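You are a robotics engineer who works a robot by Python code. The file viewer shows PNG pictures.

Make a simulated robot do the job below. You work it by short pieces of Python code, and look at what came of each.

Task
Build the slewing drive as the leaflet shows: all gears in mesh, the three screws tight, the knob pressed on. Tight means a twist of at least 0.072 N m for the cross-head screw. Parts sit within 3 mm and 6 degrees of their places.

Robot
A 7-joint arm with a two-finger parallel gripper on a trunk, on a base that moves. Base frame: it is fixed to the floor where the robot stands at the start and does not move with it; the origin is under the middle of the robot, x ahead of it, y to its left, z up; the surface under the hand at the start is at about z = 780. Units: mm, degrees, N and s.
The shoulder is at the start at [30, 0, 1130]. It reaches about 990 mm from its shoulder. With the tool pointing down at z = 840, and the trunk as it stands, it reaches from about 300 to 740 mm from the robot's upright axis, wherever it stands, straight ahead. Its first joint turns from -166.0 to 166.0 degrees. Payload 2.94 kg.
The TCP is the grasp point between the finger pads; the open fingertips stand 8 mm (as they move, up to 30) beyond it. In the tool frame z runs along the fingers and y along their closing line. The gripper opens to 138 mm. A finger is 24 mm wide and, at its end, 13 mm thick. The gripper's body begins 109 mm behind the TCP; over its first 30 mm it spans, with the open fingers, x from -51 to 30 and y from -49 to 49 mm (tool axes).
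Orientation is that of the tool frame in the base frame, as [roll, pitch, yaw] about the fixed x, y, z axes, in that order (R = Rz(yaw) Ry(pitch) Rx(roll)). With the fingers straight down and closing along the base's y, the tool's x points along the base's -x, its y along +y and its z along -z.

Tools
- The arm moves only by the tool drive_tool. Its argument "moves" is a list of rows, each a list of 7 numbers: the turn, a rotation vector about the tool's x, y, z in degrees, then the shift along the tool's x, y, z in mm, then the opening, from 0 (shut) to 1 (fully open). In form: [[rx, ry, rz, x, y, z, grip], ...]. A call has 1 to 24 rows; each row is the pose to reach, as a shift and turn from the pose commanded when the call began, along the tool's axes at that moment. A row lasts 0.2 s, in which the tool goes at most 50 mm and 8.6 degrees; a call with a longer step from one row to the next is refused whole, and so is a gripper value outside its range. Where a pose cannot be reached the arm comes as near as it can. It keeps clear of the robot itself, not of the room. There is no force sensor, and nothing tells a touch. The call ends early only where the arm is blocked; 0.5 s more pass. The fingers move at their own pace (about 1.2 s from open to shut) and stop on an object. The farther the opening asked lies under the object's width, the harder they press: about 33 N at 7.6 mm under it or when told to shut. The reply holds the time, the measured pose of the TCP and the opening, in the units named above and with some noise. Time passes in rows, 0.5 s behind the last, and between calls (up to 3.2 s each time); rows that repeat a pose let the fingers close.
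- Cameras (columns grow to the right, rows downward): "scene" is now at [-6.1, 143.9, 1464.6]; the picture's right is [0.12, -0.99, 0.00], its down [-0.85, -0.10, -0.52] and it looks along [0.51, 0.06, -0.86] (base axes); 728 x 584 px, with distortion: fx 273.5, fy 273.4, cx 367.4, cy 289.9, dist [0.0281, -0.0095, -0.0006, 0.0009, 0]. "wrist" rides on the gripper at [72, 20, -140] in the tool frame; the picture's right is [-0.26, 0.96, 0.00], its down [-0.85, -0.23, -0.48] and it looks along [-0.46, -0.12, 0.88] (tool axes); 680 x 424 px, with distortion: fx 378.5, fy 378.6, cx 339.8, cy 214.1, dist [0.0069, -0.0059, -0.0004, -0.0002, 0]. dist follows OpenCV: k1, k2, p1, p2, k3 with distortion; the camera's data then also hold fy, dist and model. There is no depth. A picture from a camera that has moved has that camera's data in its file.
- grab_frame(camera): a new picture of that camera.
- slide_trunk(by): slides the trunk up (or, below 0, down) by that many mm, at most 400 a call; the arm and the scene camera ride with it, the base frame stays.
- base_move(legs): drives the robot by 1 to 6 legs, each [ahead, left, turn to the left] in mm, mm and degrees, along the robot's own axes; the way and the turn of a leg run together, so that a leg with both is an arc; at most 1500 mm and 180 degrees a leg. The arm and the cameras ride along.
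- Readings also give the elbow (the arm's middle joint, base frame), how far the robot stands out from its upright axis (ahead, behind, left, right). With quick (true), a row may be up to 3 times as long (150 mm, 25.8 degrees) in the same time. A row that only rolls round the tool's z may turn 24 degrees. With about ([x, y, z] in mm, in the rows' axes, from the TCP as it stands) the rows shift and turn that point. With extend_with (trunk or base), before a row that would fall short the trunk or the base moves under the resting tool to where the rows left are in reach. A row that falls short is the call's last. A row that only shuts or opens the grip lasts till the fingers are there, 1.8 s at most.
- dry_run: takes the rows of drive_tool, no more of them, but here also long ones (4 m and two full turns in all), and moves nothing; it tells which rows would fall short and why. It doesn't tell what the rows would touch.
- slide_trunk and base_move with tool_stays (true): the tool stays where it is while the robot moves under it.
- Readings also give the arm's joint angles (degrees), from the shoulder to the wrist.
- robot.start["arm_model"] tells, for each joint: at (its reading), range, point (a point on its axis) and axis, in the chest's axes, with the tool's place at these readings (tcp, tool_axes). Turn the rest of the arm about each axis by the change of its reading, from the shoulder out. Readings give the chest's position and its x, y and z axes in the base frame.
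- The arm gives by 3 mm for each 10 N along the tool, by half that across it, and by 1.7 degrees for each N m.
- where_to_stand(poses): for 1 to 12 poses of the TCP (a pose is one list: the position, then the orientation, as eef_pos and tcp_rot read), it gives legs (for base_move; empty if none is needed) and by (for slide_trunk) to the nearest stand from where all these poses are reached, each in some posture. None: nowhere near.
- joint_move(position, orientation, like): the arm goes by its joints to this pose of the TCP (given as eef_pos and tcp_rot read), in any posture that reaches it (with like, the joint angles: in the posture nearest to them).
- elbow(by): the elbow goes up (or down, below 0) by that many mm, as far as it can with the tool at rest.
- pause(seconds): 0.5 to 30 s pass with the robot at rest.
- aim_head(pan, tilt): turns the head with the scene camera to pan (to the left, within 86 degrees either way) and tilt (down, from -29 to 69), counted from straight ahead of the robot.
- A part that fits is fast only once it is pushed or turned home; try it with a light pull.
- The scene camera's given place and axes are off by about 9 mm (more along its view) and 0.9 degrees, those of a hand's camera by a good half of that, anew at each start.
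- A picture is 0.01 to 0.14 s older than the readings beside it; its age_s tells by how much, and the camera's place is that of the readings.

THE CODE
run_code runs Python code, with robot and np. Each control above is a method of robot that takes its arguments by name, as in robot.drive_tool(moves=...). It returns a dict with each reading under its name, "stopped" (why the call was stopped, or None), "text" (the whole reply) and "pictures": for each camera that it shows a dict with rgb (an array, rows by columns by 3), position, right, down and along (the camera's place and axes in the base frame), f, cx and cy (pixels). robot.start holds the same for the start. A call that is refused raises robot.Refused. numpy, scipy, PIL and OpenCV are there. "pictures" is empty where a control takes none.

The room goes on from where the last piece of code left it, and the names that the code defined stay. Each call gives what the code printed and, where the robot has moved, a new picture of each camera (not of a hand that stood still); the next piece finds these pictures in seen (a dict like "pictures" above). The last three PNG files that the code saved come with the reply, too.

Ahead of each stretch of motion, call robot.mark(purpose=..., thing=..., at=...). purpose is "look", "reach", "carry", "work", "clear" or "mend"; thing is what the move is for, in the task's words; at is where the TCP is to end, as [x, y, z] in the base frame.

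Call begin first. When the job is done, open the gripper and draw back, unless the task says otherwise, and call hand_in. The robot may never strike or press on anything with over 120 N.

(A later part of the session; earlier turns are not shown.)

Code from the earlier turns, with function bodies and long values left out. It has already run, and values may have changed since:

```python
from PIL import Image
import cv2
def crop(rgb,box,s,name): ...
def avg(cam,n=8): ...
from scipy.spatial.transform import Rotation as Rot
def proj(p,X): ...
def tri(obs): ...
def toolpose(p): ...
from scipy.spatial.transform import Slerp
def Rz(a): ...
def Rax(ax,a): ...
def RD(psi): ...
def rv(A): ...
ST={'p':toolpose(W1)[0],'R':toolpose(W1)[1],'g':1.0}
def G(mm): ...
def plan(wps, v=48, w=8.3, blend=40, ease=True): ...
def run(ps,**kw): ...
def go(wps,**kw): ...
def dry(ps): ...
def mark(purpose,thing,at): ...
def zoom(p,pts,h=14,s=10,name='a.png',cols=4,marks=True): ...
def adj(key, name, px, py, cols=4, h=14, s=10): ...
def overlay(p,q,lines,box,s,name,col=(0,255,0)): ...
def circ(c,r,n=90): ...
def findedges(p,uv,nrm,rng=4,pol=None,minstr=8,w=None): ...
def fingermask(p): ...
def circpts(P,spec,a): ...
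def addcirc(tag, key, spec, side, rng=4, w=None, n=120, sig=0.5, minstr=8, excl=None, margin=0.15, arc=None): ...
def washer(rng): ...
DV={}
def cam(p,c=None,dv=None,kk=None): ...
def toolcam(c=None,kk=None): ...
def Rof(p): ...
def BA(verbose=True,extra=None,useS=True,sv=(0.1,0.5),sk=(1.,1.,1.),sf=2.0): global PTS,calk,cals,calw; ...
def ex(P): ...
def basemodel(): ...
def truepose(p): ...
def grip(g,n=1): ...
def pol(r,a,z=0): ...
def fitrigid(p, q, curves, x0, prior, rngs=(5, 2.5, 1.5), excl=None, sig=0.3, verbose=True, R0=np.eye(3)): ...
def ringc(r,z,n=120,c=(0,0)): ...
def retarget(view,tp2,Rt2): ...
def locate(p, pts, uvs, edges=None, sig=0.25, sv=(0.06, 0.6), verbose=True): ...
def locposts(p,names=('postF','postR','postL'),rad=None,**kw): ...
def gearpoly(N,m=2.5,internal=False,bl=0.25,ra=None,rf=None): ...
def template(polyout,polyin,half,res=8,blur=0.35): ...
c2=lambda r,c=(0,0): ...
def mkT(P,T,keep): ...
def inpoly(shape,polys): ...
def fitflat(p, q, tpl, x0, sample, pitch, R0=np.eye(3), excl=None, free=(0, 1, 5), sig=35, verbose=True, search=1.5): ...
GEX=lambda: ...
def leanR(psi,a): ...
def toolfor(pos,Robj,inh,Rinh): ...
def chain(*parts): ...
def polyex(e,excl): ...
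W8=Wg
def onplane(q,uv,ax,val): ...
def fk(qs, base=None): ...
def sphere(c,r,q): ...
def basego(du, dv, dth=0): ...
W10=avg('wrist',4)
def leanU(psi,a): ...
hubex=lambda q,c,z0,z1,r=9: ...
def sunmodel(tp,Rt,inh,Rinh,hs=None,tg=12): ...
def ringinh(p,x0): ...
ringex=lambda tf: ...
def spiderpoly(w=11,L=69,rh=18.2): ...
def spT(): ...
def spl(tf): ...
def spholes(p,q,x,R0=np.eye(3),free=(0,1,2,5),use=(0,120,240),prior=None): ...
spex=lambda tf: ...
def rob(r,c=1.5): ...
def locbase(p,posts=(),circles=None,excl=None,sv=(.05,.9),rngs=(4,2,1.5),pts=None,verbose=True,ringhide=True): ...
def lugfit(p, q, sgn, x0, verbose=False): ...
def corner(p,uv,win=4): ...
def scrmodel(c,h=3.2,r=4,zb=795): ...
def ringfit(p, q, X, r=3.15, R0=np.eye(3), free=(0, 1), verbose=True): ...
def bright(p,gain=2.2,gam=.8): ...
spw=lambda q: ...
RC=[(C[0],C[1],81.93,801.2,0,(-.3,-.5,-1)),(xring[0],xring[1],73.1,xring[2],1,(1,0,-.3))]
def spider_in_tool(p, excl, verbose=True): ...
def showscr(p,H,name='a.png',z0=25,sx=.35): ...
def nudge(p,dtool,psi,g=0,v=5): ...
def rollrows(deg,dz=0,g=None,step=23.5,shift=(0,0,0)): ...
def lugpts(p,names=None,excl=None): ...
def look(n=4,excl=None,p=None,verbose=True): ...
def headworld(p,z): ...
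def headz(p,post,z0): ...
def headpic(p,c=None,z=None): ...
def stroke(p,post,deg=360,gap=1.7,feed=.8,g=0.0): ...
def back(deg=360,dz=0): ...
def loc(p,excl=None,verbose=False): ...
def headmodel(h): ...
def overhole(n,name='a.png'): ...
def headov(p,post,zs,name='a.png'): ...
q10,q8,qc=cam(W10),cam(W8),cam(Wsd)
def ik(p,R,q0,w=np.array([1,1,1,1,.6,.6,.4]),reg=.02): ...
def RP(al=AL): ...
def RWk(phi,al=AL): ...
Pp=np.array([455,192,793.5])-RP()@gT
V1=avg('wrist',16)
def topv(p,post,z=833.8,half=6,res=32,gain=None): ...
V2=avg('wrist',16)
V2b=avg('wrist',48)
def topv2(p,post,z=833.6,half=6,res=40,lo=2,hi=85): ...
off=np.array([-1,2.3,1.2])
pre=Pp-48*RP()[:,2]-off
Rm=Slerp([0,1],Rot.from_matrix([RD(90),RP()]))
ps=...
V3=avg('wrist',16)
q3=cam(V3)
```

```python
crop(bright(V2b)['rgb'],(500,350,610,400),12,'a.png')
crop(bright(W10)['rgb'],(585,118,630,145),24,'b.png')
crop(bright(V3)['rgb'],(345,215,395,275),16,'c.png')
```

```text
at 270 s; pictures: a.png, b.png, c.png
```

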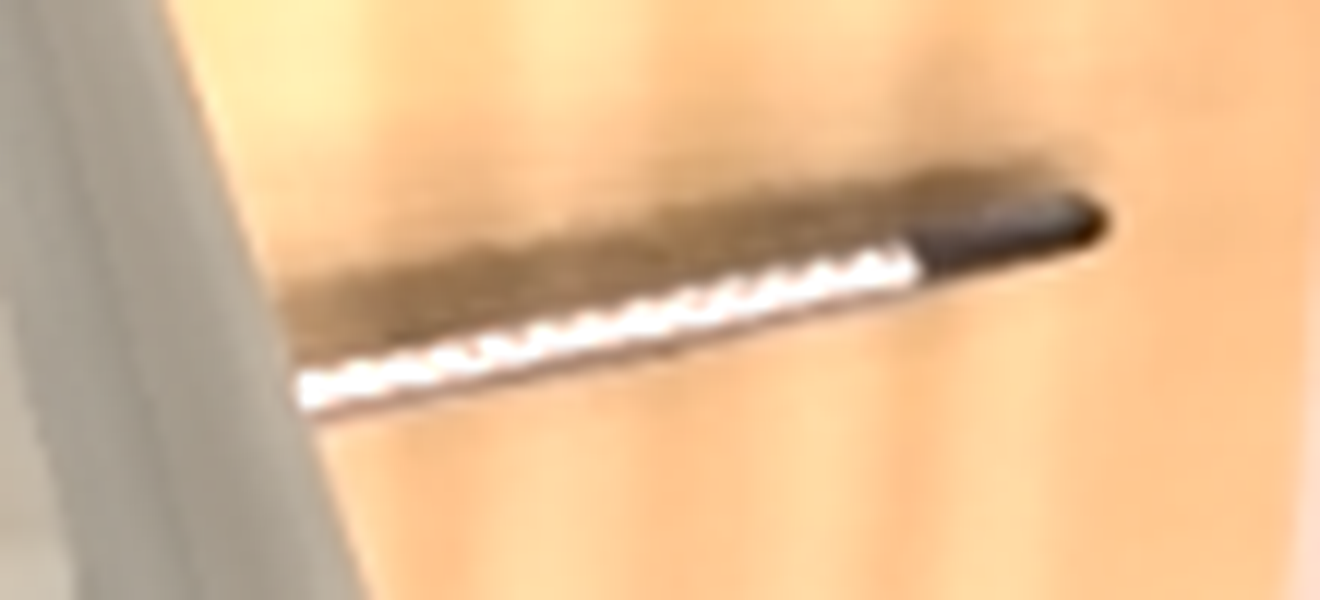

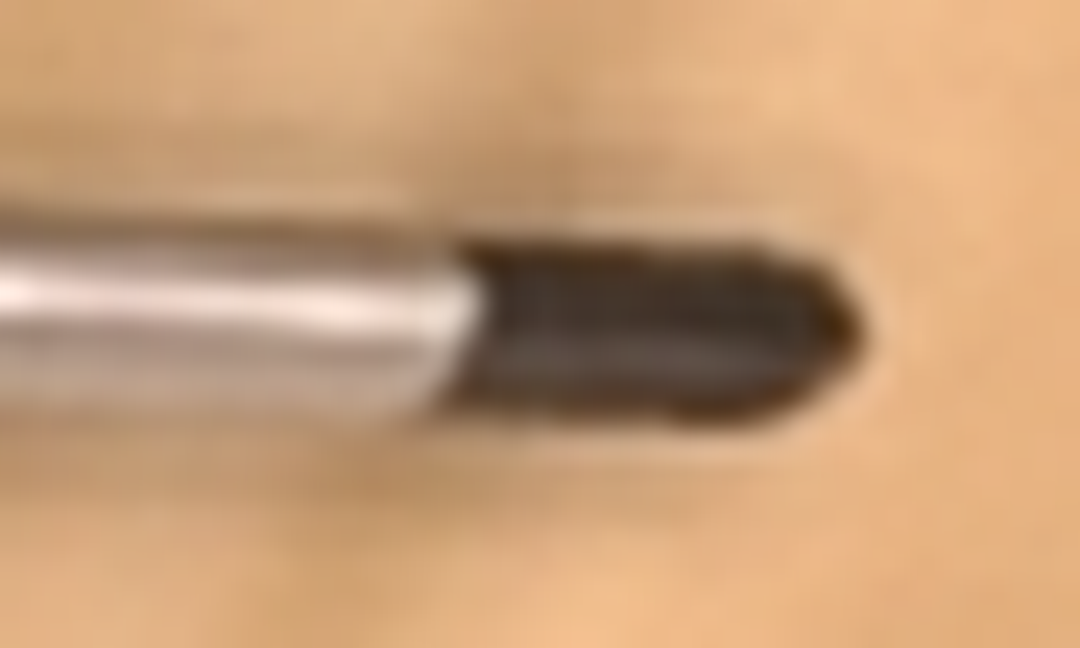

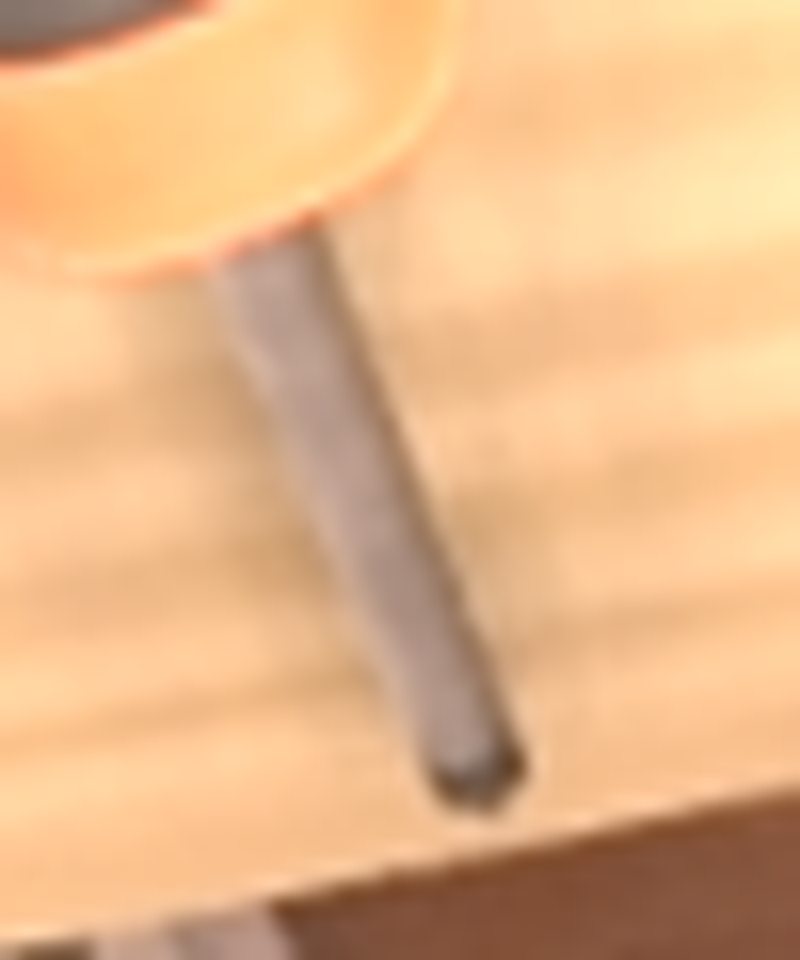

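```python
q2=cam(V2)
T1,e=tri([(q10,(620.7,131.4)),(q2,(592.2,367.4))]); print('tip',T1,e,proj(q3,T1))
T2,e=tri([(q10,(620.7,131.4)),(q2,(592.2,367.4)),(q3,(373.9,263))]); print('tip3',T2,e)
uvh=(240+475/5-.5,120+226/5-.5)
H2,e=tri([(q10,(381.7,121.3)),(qc,(49.5,415.8)),(q3,uvh)]); print('hole',H2,e)
print(tri([(q10,(381.7,121.3)),(q3,uvh)]))
# rounded-square model
def sdlines(A,T,roll=0,prof=((12,15.8),(35,15.3),(55,14.8),(80,11.5),(95,12.3)),n=3.2,shaft=True):
    d=(T-A)/np.linalg.norm(T-A); up=np.array([0,0,1.]) if abs(d[2])<.8 else None
    if isinstance(roll,np.ndarray): e2=roll-d*(roll@d); e2/=np.linalg.norm(e2)
    else:
        e2=up-d*(up@d); e2/=np.linalg.norm(e2); e2=Rax(d,roll)@e2
    e1=np.cross(e2,d); a=np.linspace(0,2*np.pi,65); cs,sn=np.cos(a),np.sin(a); k=(abs(cs)**n+abs(sn)**n)**(-1/n)
    L=[A+d*s+r*((k*cs)[:,None]*e1+(k*sn)[:,None]*e2) for s,r in prof]
    Ltot=np.linalg.norm(T-A)
    if shaft: L+=[(A+d*s+3*(cs[:,None]*e1+sn[:,None]*e2),(255,0,255)) for s in (104,150,Ltot-4)]
    L+=[(A+d*14+15.5*e2+3.9*(cs[:,None]*e1+sn[:,None]*d),(0,0,255)),(T,(255,0,0))]
    return L
A_=np.array([495.3,192.8,793.7])
a1=overlay(bright(V3,1.4,.9),q3,sdlines(A_,T2),(280,100,400,280),5,None)
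a2=overlay(bright(W10,1.4,.9),q10,sdlines(A_,T2),(345,85,645,165),3,None); a3=overlay(bright(V2,1.4,.9),q2,sdlines(A_,T2),(345,344,645,424),3,None);a4=overlay(bright(W8,1.4,.9),q8,sdlines(A_,T2),(0,0,300,140),3,None)
Image.fromarray(np.hstack([a1,np.vstack([a2,a3,a4])])).save('a.png')
```

```text
tip [290.95 194.17 783.52] [0.95, 0.85] [377.57 264.55]
tip3 [289.68 196.32 781.19] [2.23, 1.42, 1.33]
hole [480.75 189.79 809.15] [1.09, 0.99, 2.47]
(array([480.8 , 189.74, 810.03]), [1.33, 1.81])
at 270 s; pictures: a.png
```

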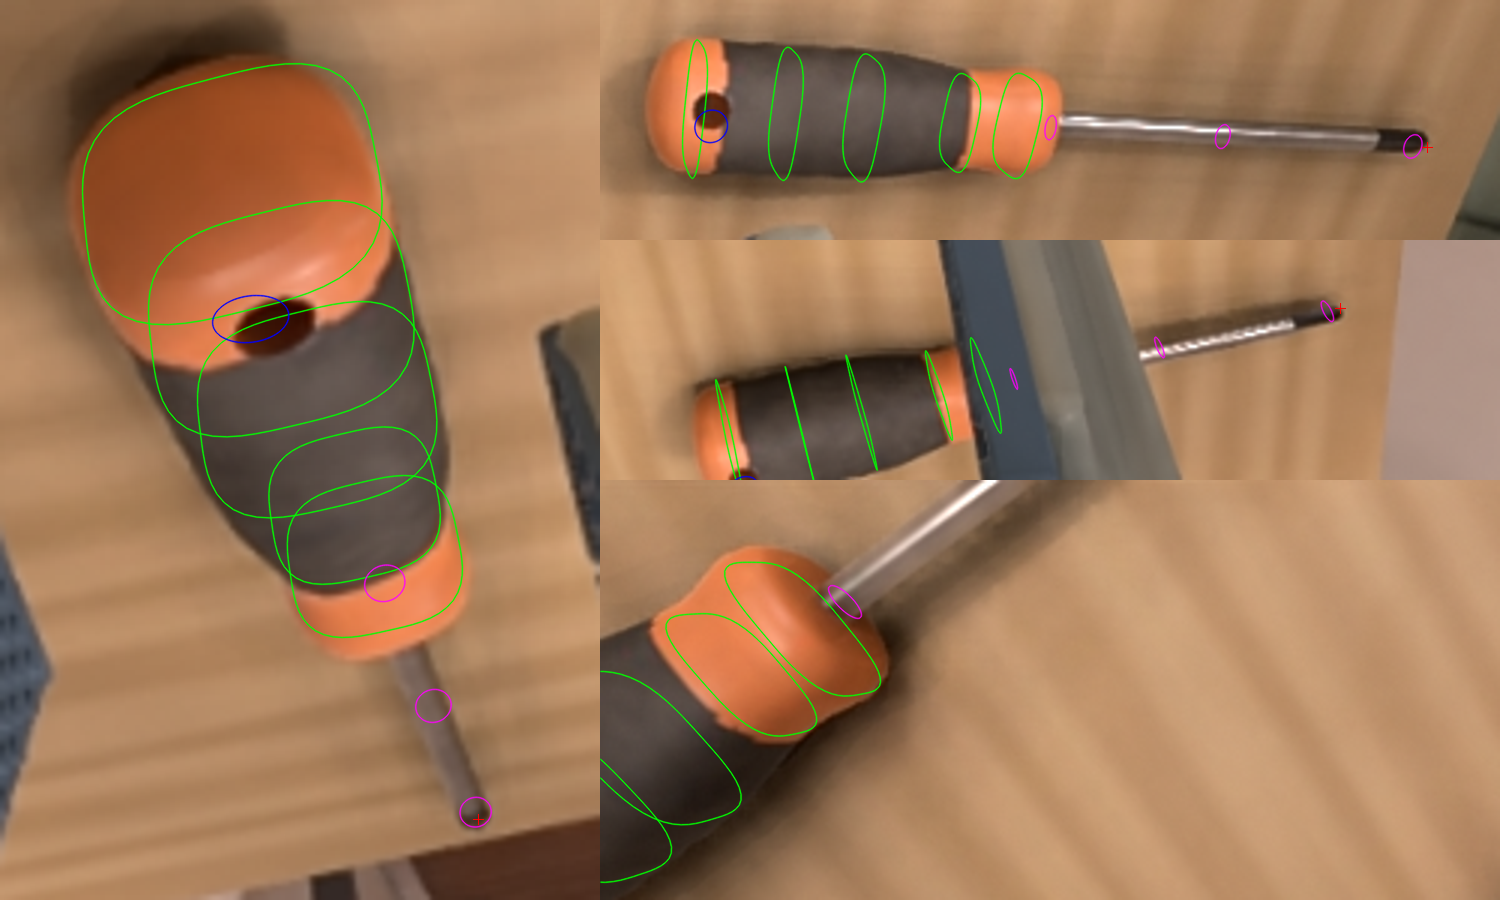

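```python
SD0=dict(A=np.array([495.3,193.5,794.2]),T=np.array([290.5,195.5,782.]))
pc,Rc=retarget(V3,[467,194,813.],RP())
go([(pc,Rc,G(50),16)])
V4=avg('wrist',12); q4=cam(V4); tp4,R4=toolpose(V4)
overlay(bright(V4,1.4,.9),q4,sdlines(SD0['A'],SD0['T'],-9),(240,110,460,340),5,'a.png');
```

```text
t 271.5 stopped None | tcp [466.28 193.33 812.14] yaw 179.97 | meas-cmd [-0.45  2.64  1.7 ] [ 0.02  0.39 -0.18] | grip 51.1 | q [-29.5, 66.3, 20.8, 66.4, 0.6, 72.2, -138.2]
at 272 s; pictures: scene, wrist, a.png
```

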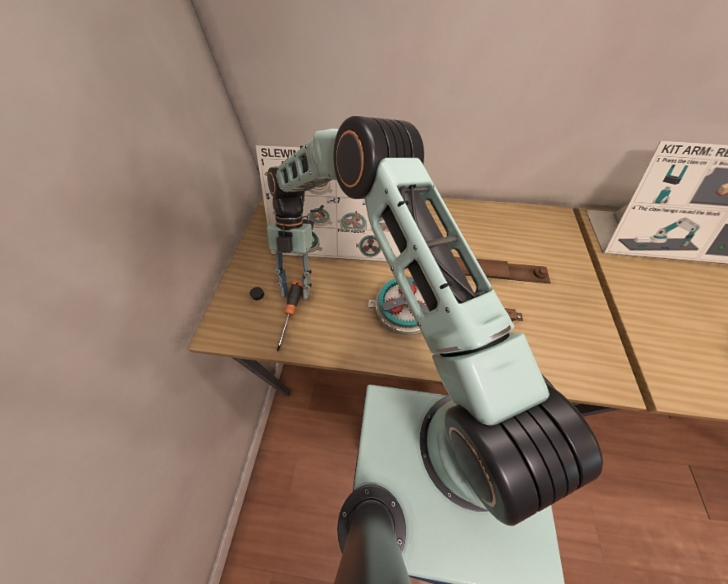

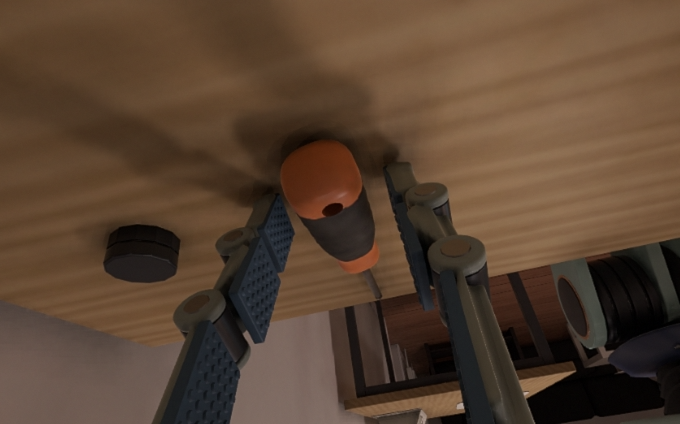

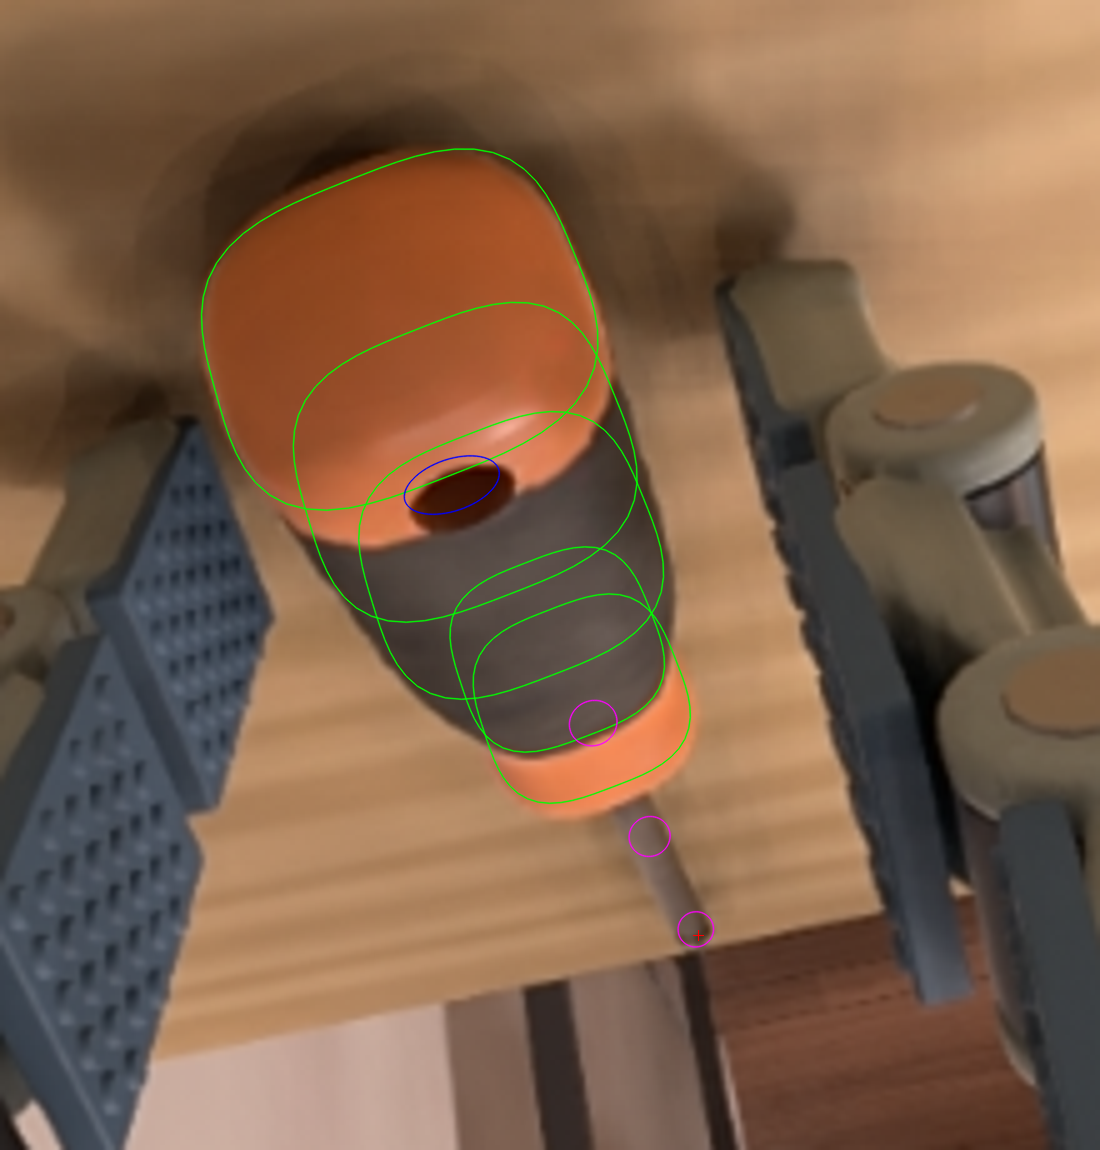

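```python
PICK=dict(ST)
grip(0.0)
V5=avg('wrist',12); q5=cam(V5); tp5,R5=toolpose(V5)
overlay(bright(V5,1.4,.9),q5,sdlines(SD0['A'],SD0['T'],0),(240,110,460,340),5,'a.png');
```

```text
t 272.5 stopped None | tcp [467.48 193.95 813.  ] yaw -179.76 | meas-cmd [0.75 3.26 2.57] [0.1  0.24 0.09] | grip 33.5 | q [-29.5, 66.3, 20.9, 66.3, 0.4, 72.3, -138.3]
at 273 s; pictures: scene, wrist, a.png
```

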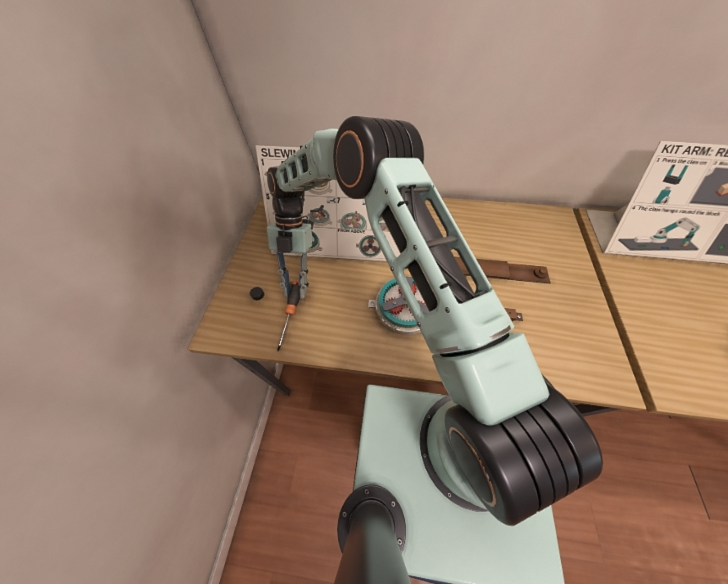

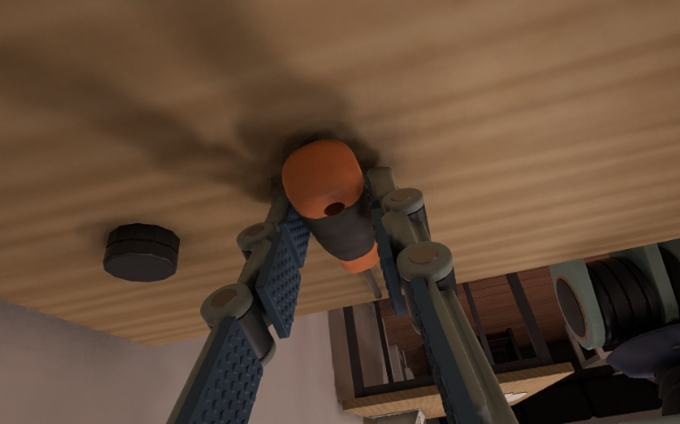

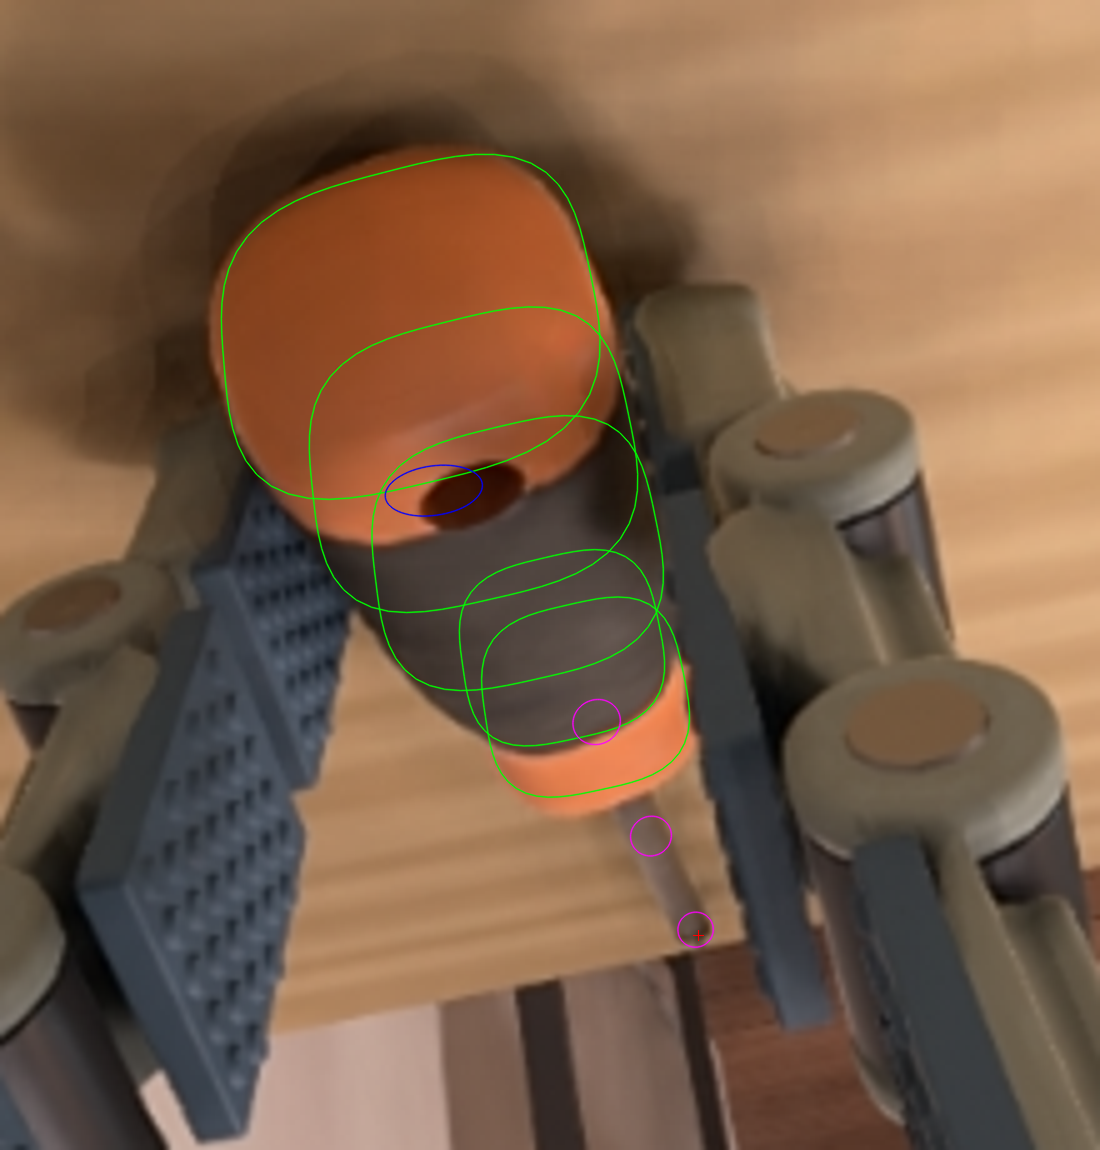

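```python
tpm=(tp4+tp5)/2
At=R5.T@(SD0['A']-tpm); Tt=R5.T@(SD0['T']-tpm); dt=(Tt-At)/np.linalg.norm(Tt-At)
e2w=np.array([0,0,1.]); dw=R5@dt; e2w=e2w-dw*(e2w@dw); e2w/=np.linalg.norm(e2w); e2t=R5.T@(Rax(dw,-11)@e2w)
print(At,Tt,dt,e2t,np.degrees(np.arccos(dt[2])))
SDH=dict(A=At,T=Tt,e2=e2t)
def Rwork(beta,h=None):
    # tool orientation with the driver pointing straight down and its hang-hole axis at azimuth beta+180
    h=h or SDH; d=(h['T']-h['A'])/np.linalg.norm(h['T']-h['A']); e=h['e2']-d*(h['e2']@d); e/=np.linalg.norm(e)
    Mt=np.c_[d,e,np.cross(d,e)]; D=np.array([0,0,-1.]); E=-np.array([np.cos(np.radians(beta)),np.sin(np.radians(beta)),0])
    return np.c_[D,E,np.cross(D,E)]@Mt.T
R_=Rwork(-46); print('azimuth of tool',np.degrees(np.arctan2(R_[1,2],R_[0,2])))
def tipplan(wps,v=40,w=8.3,blend=40,ease=True,h=None):
    # waypoints for the driver's tip; rows for the TCP
    h=h or SDH; S_=dict(ST); ST['p']=ST['p']+ST['R']@h['T']
    ps=plan(wps,v,w,blend,ease); ST.update(S_)
    return [(p-R@h['T'],R,g) for p,R,g in ps]
def steps(ps):
    P=np.array([ST['p']]+[a[0] for a in ps]); RR=[ST['R']]+[a[1] for a in ps]
    return np.linalg.norm(np.diff(P,axis=0),axis=1).max(),max(np.linalg.norm(rv(a.T@b)) for a,b in zip(RR,RR[1:]))
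off=np.array([-.7,2.7,1.5])
R1=Rwork(-46+12); Sl=Slerp([0,1],Rot.from_matrix([ST['R'],R1])); t0=ST['p']+ST['R']@Tt
Lp=np.r_[PTS['postL'][:2],0]-off
ps=tipplan([(t0+[0,0,35],ST['R'],0.,14),([330,130,880],Sl(.4).as_matrix(),0.),(Lp+[0,15,895],Sl(.97).as_matrix(),0.),(Lp+[0,0,846],R1,0.,14)],v=34,w=7.5)
print(len(ps),steps(ps)); dry(ps)
for p_,R_,g_ in ps: print((p_+R_@Tt).round(),p_.round(),(p_+R_@np.array([0,0,-272])).round(),(p_+R_@np.array([72,20,-140])).round())
sw=[(Lp+[0,0,831]-Rwork(b)@Tt,Rwork(b),0.) for b in (-34,-50,-70,-90)]
dry(ps[::2]+sw)
```

```text
[33.8   0.19  1.62] [-137.18   -2.7   114.99] [-0.83 -0.01  0.55] [-0.54  0.19 -0.82] 56.45785803944477
azimuth of tool -57.70757376406187
20 (np.float64(36.12450228740172), np.float64(7.161606403216953))
every row is in reach
[290. 193. 787.] [467. 191. 818.] [ 602.  192. 1054.] [599. 172. 904.]
[291. 193. 801.] [467. 191. 832.] [ 602.  192. 1068.] [599. 171. 917.]
[292. 190. 814.] [468. 188. 846.] [ 603.  189. 1082.] [600. 168. 932.]
[298. 180. 827.] [470. 172. 878.] [ 578.  179. 1128.] [590. 151. 979.]
[306. 169. 840.] [470. 155. 909.] [ 552.  169. 1168.] [ 578.  133. 1023.]
[313. 157. 852.] [468. 139. 939.] [ 523.  162. 1205.] [ 563.  118. 1065.]
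[321. 144. 863.] [465. 124. 968.] [ 492.  157. 1236.] [ 544.  105. 1104.]
[329. 131. 872.] [460. 109. 992.] [ 460.  154. 1260.] [ 523.   93. 1137.]
[341. 110. 880.] [ 457.   88. 1014.] [ 432.  145. 1279.] [ 505.   76. 1165.]
[356.  83. 883.] [ 456.   63. 1030.] [ 405.  133. 1288.] [ 486.   56. 1185.]
[370.  56. 885.] [ 453.   38. 1042.] [ 379.  123. 1290.] [ 467.   37. 1200.]
[385.  29. 887.] [ 450.   15. 1053.] [ 354.  114. 1287.] [ 447.   21. 1211.]
[399.   2. 888.] [ 446.   -7. 1061.] [ 331.  108. 1279.] [ 426.    7. 1218.]
[414. -25. 890.] [ 442.  -28. 1067.] [ 310.  102. 1267.] [ 406.   -6. 1220.]
[429. -52. 892.] [ 437.  -47. 1071.] [ 292.   97. 1249.] [ 387.  -17. 1218.]
[439. -72. 886.] [ 431.  -61. 1065.] [ 276.   96. 1224.] [ 369.  -23. 1206.]
[441. -79. 875.] [ 431.  -67. 1053.] [ 275.   92. 1210.] [ 367.  -28. 1193.]
[441. -83. 862.] [ 429.  -70. 1041.] [ 272.   90. 1194.] [ 364.  -30. 1180.]
[441. -87. 850.] [ 427.  -73. 1028.] [ 269.   88. 1179.] [ 361.  -32. 1166.]
[441. -89. 844.] [ 426.  -75. 1022.] [ 268.   88. 1173.] [ 359.  -33. 1160.]
every row is in reach
at 273 s; pictures: scene, wrist
```

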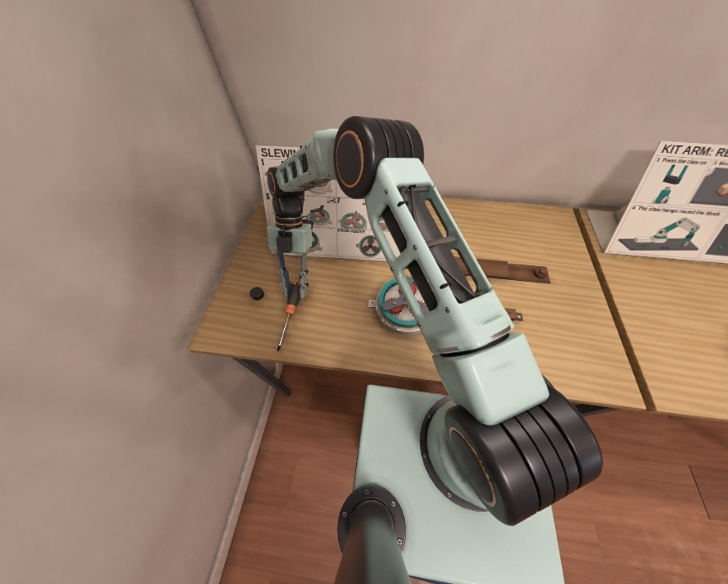

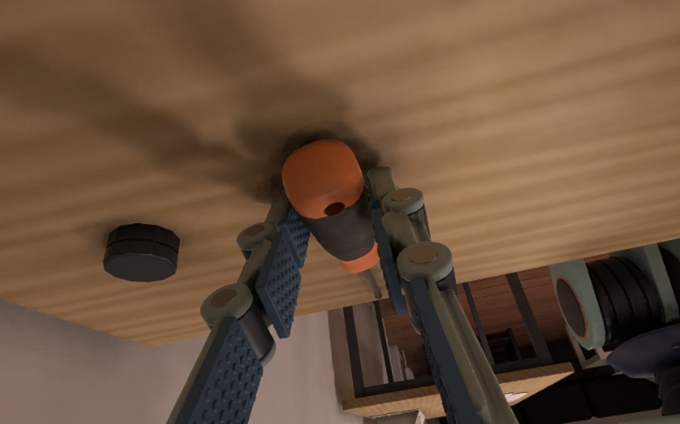

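```python
mark('carry','screwdriver',ps[-1][0]+off)
run(ps[:3]); PSrest=ps[3:]
V6=avg('wrist',8)
Image.fromarray(np.hstack([overlay(bright(p,1.4,.9),toolcam(),sdlines(At,Tt,e2t),(270,130,410,320),5,None) for p in (V5,V6)])).save('a.png')
```

```text
t 273.6 stopped None | tcp [467.79 189.55 848.51] yaw -179.75 | meas-cmd [-0.53  2.    2.67] [0.26 0.5  0.23] | grip 33.5 | q [-28.6, 62.3, 21.6, 68.1, 0.7, 74.4, -137.6]
at 274 s; pictures: scene, wrist, a.png
```

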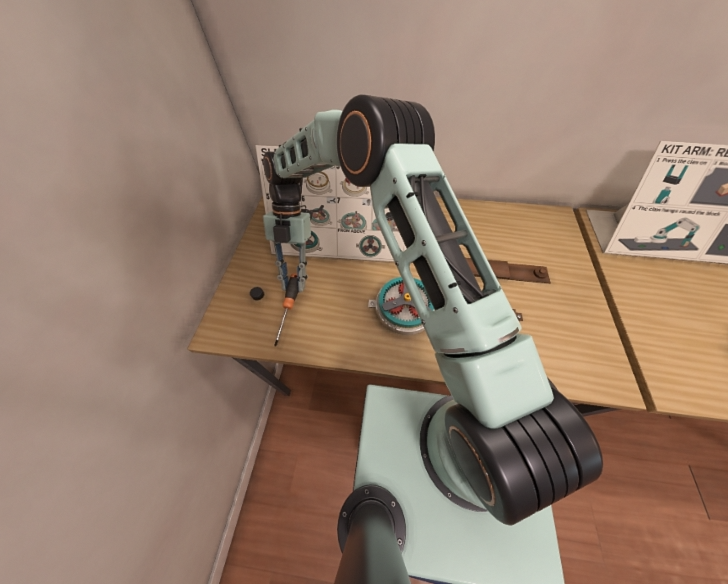

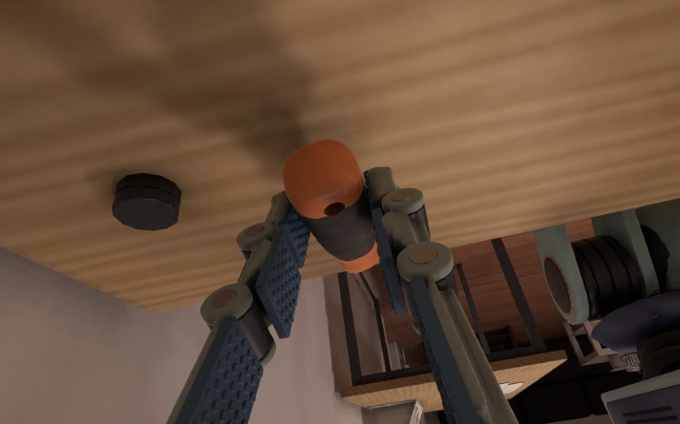

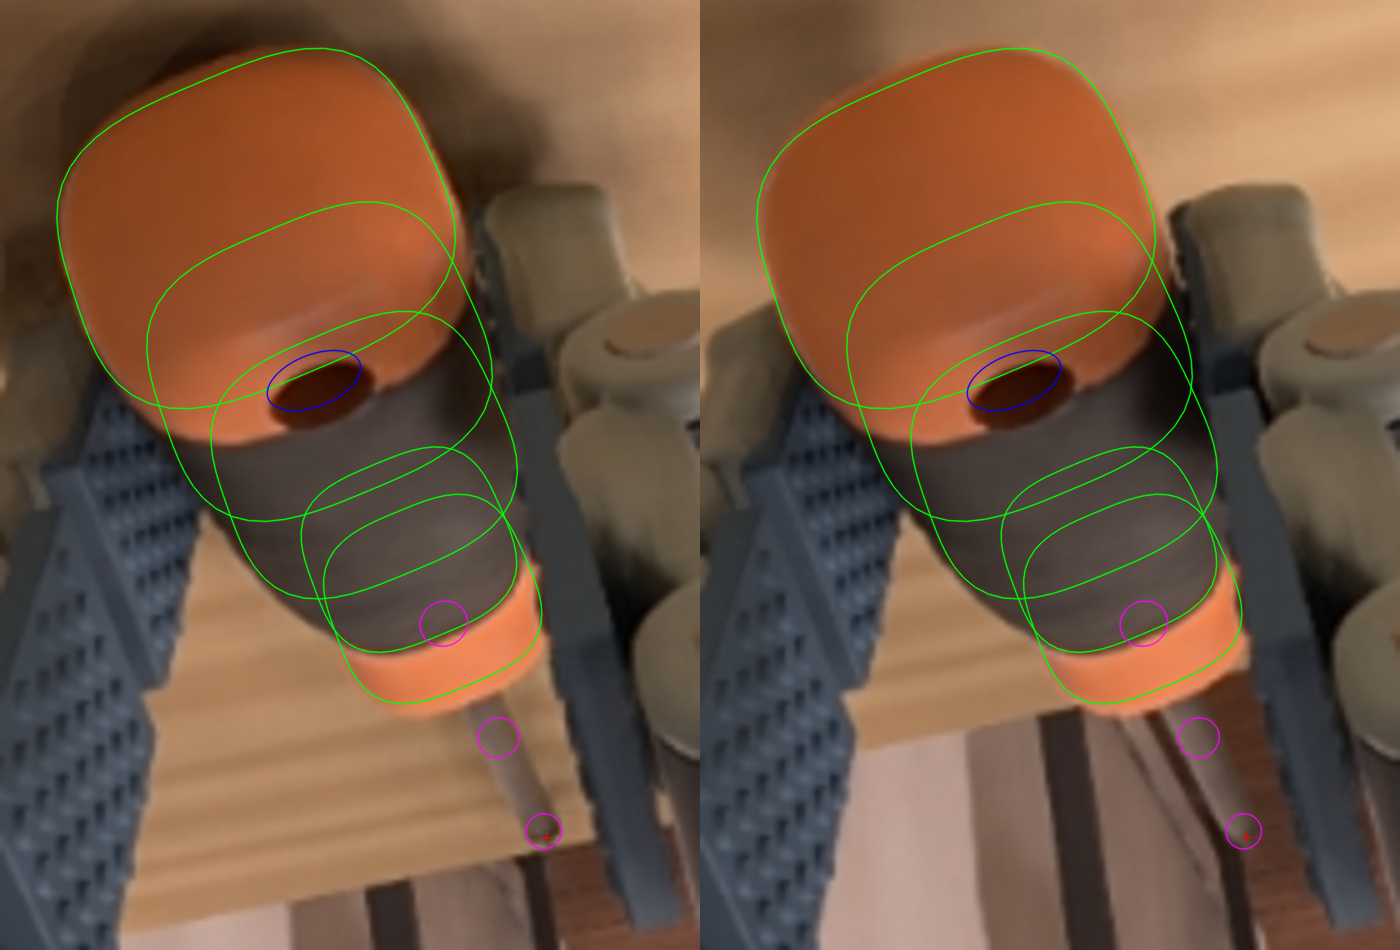

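```python
run(PSrest)
V7=avg('wrist',12); S7=avg('scene',8)
tp,Rt=toolpose(V7); print('tip',tp+Rt@Tt,'dir',Rt@dt)
q=cam(V7)
overlay(bright(V7,1.4,.9),q,[circ(np.r_[PTS[n][:2],833.6],3.9) for n in ('postL','postF','postR')]+[circ([458.66,-118.45,841.3],9),tp+Rt@Tt],(280,230,480,400),6,'a.png');
```

```text
t 278.0 stopped None | tcp [ 425.28  -71.42 1024.24] yaw 134.68 | meas-cmd [-1.16  3.16  1.84] [ 0.45  0.26 -0.16] | grip 33.5 | q [-45.3, 17.2, 21.4, 134.6, -59.2, 74.7, -26.7]
tip [438.7  -84.14 846.17] dir [-0.    0.01 -1.  ]
at 278 s; pictures: scene, wrist, a.png
```

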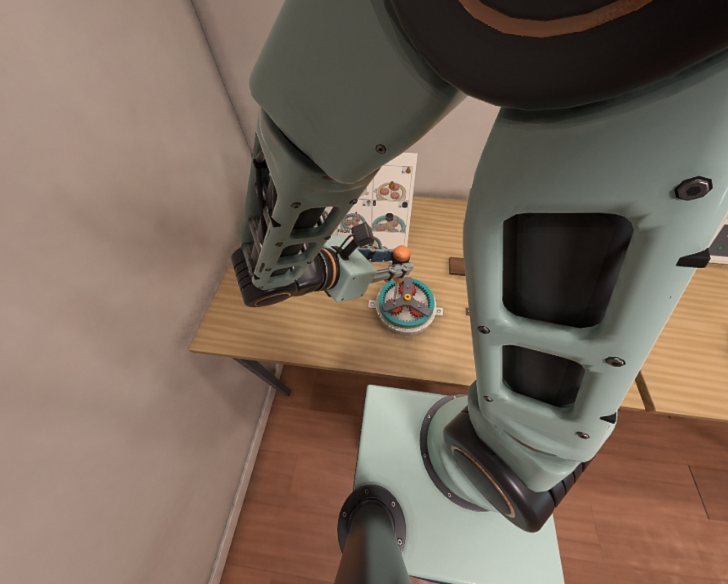

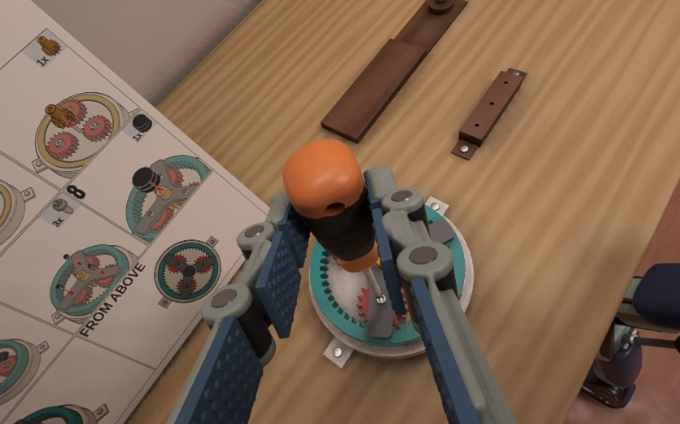

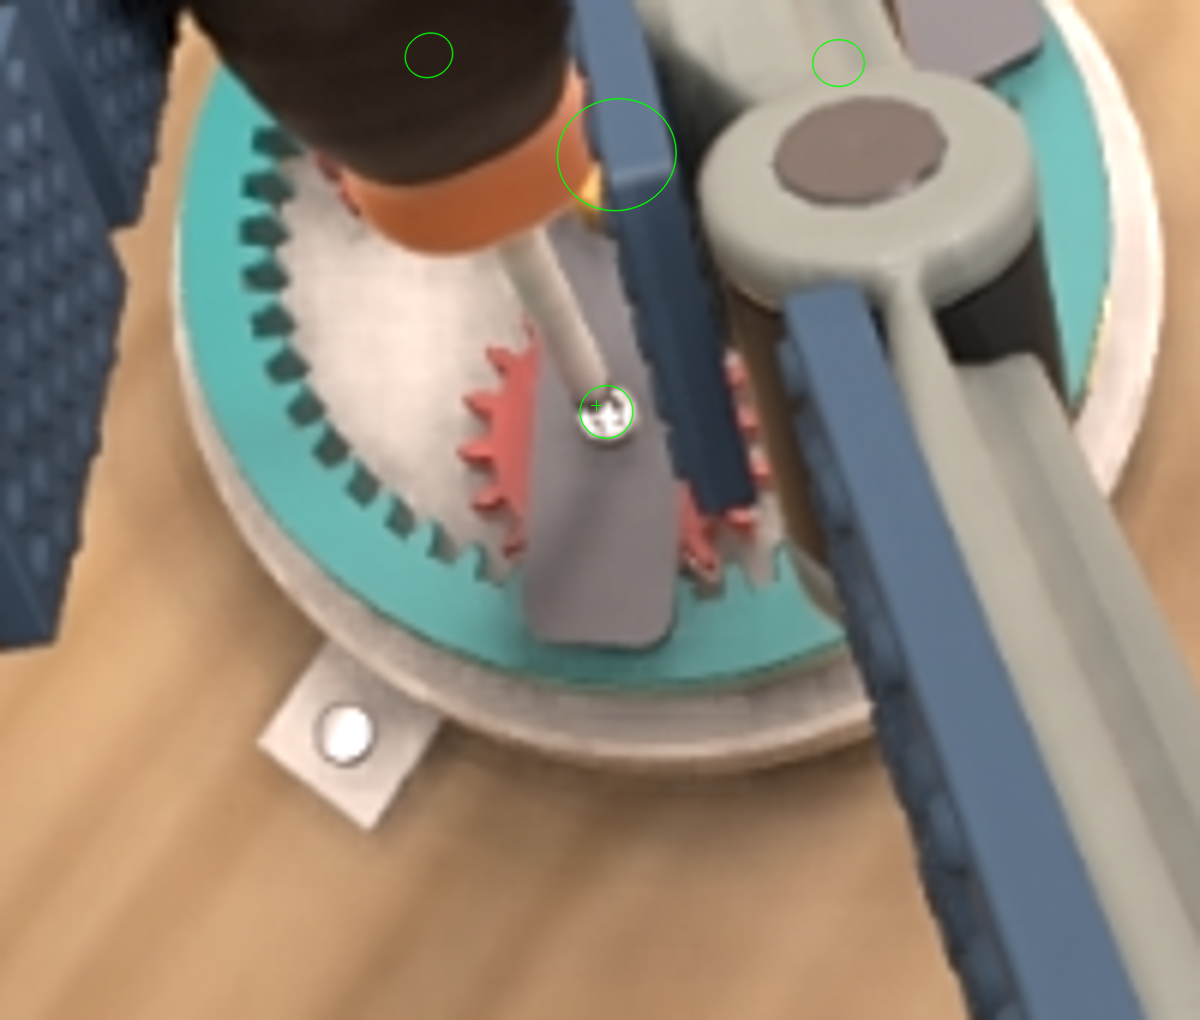

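```python
V7=avg('wrist',32)
DEX=[[(280,130),(372,130),(430,185),(460,250),(530,424),(440,424),(400,320),(385,318),(380,275),(340,275),(310,245),(300,335),(275,345),(255,424),(160,424),(200,300),(235,225)]]
print(RC)
tp,Rt=loc(V7,DEX,verbose=True); q=cam(V7); print('tip',tp+Rt@Tt)
X=ringfit(V7,q,[*PTS['postL'][:2],833.6],r=3.4)
def tipov(p,post,h=None,s=22,gain=1.3):
    h=h or SDH; tp,Rt=truepose(p); q=cam(p); d=(h['T']-h['A'])/np.linalg.norm(h['T']-h['A']); D=Rt@d; T=tp+Rt@h['T']
    L=[(circ(np.r_[PTS[post][:2],833.6],3.9),(0,255,0)),(circ(T-4*D,3),(255,0,255)),(circ(T-55*D,3),(255,0,255)),(T,(255,0,0))]
    b=bright(p,gain,.9); box=(364,275,394,311)
    return np.hstack([overlay(b,q,L,box,s,None),overlay(b,q,[],box,s,None)])
Image.fromarray(tipov(V7,'postL')).save('a.png')
Image.fromarray(np.hstack([overlay(bright(p,1.4,.9),toolcam(),sdlines(At,Tt,e2t),(270,130,410,320),5,None) for p in (V6,V7)])).save('b.png')
```

```text
[(np.float64(458.66482847044415), np.float64(-118.45400616382602), 81.93, 801.2, 0, (-0.3, -0.5, -1)), (np.float64(459.013137906082), np.float64(-118.7), 73.1, np.float64(823.4058428480196), 1, (1, 0, -0.3))]
dv [-0.    0.    0.02 -0.11 -0.18 -0.31] +- [0.22 0.21 0.33] n 50 med 0.09 pts [-0.1  -0.1  -0.05  0.18 -0.04  0.15]
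tip [438.58 -84.32 845.86]
head [439.82 -86.06 833.6 ] score 4.4
at 278 s; pictures: a.png, b.png
```

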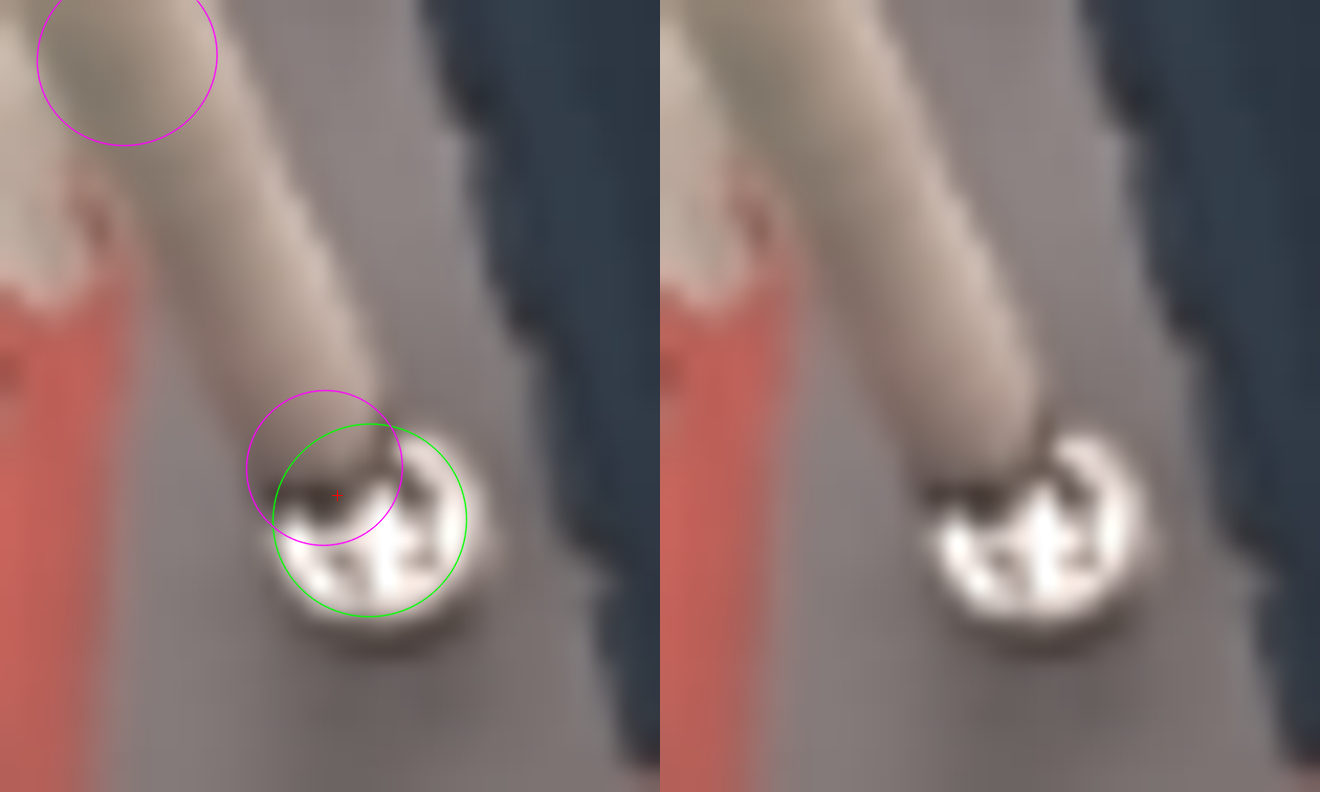

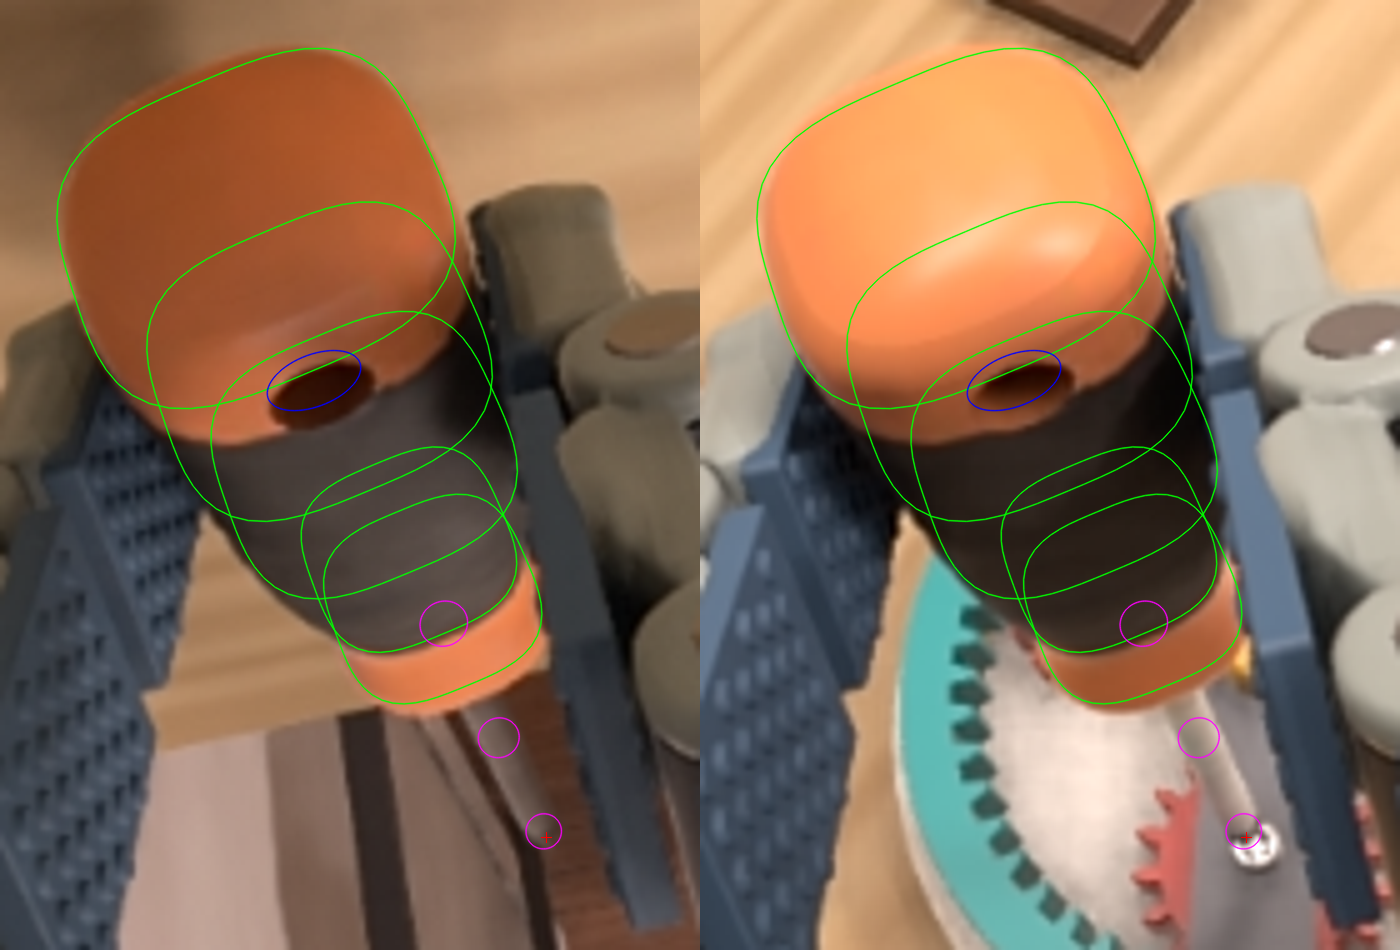

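```python
Tt=Tt+[0,.55,0]; At=At+[0,.3,0]; SDH=dict(A=At,T=Tt,e2=e2t); dt=(Tt-At)/np.linalg.norm(Tt-At)
def tipto(p,tip,beta,v=6):
    # true tip to 'tip' with the driver upright
    R=Rwork(beta); return retarget(p,np.array(tip)-R@SDH['T'],R)
def state(post,n=16,name='a.png'):
    p=avg('wrist',n); tp,Rt=loc(p,DEX); T=tp+Rt@SDH['T']; e=Rt@SDH['e2']
    Tc=ST['p']+ST['R']@SDH['T']
    print('tip-screw',T-np.r_[PTS[post][:2],833.6],'true-cmd',T-Tc,'beta %.2f'%np.degrees(np.arctan2(-e[1],-e[0])),'lag %.2f'%rv(Rt@ST['R'].T)[2],'dir',(Rt@dt)[:2]*57.3,'dv',DV[p['key']][3:])
    if name: Image.fromarray(tipov(p,post)).save(name)
    return p
mark('work','screw 2 with the screwdriver',ST['p']+[0,0,-16])
pc,Rc=tipto(V7,[439.9,-86.0,836],-34)
go([(pc,Rc,0.,4)])
V8=state('postL')
```

```text
t 279.0 stopped None | tcp [ 427.5   -74.12 1014.57] yaw 134.59 | meas-cmd [0.35 0.56 2.21] [ 0.19  0.43 -0.38] | grip 33.5 | q [-45.7, 19.4, 21.0, 134.6, -60.3, 74.6, -24.8]
tip-screw [ 0.45 -1.05  2.2 ] true-cmd [-1.57  3.33  1.15] beta -34.21 lag -0.35 dir [-0.18 -0.23] dv [-0.47  2.18 -0.9 ]
at 279 s; pictures: scene, wrist, a.png
```

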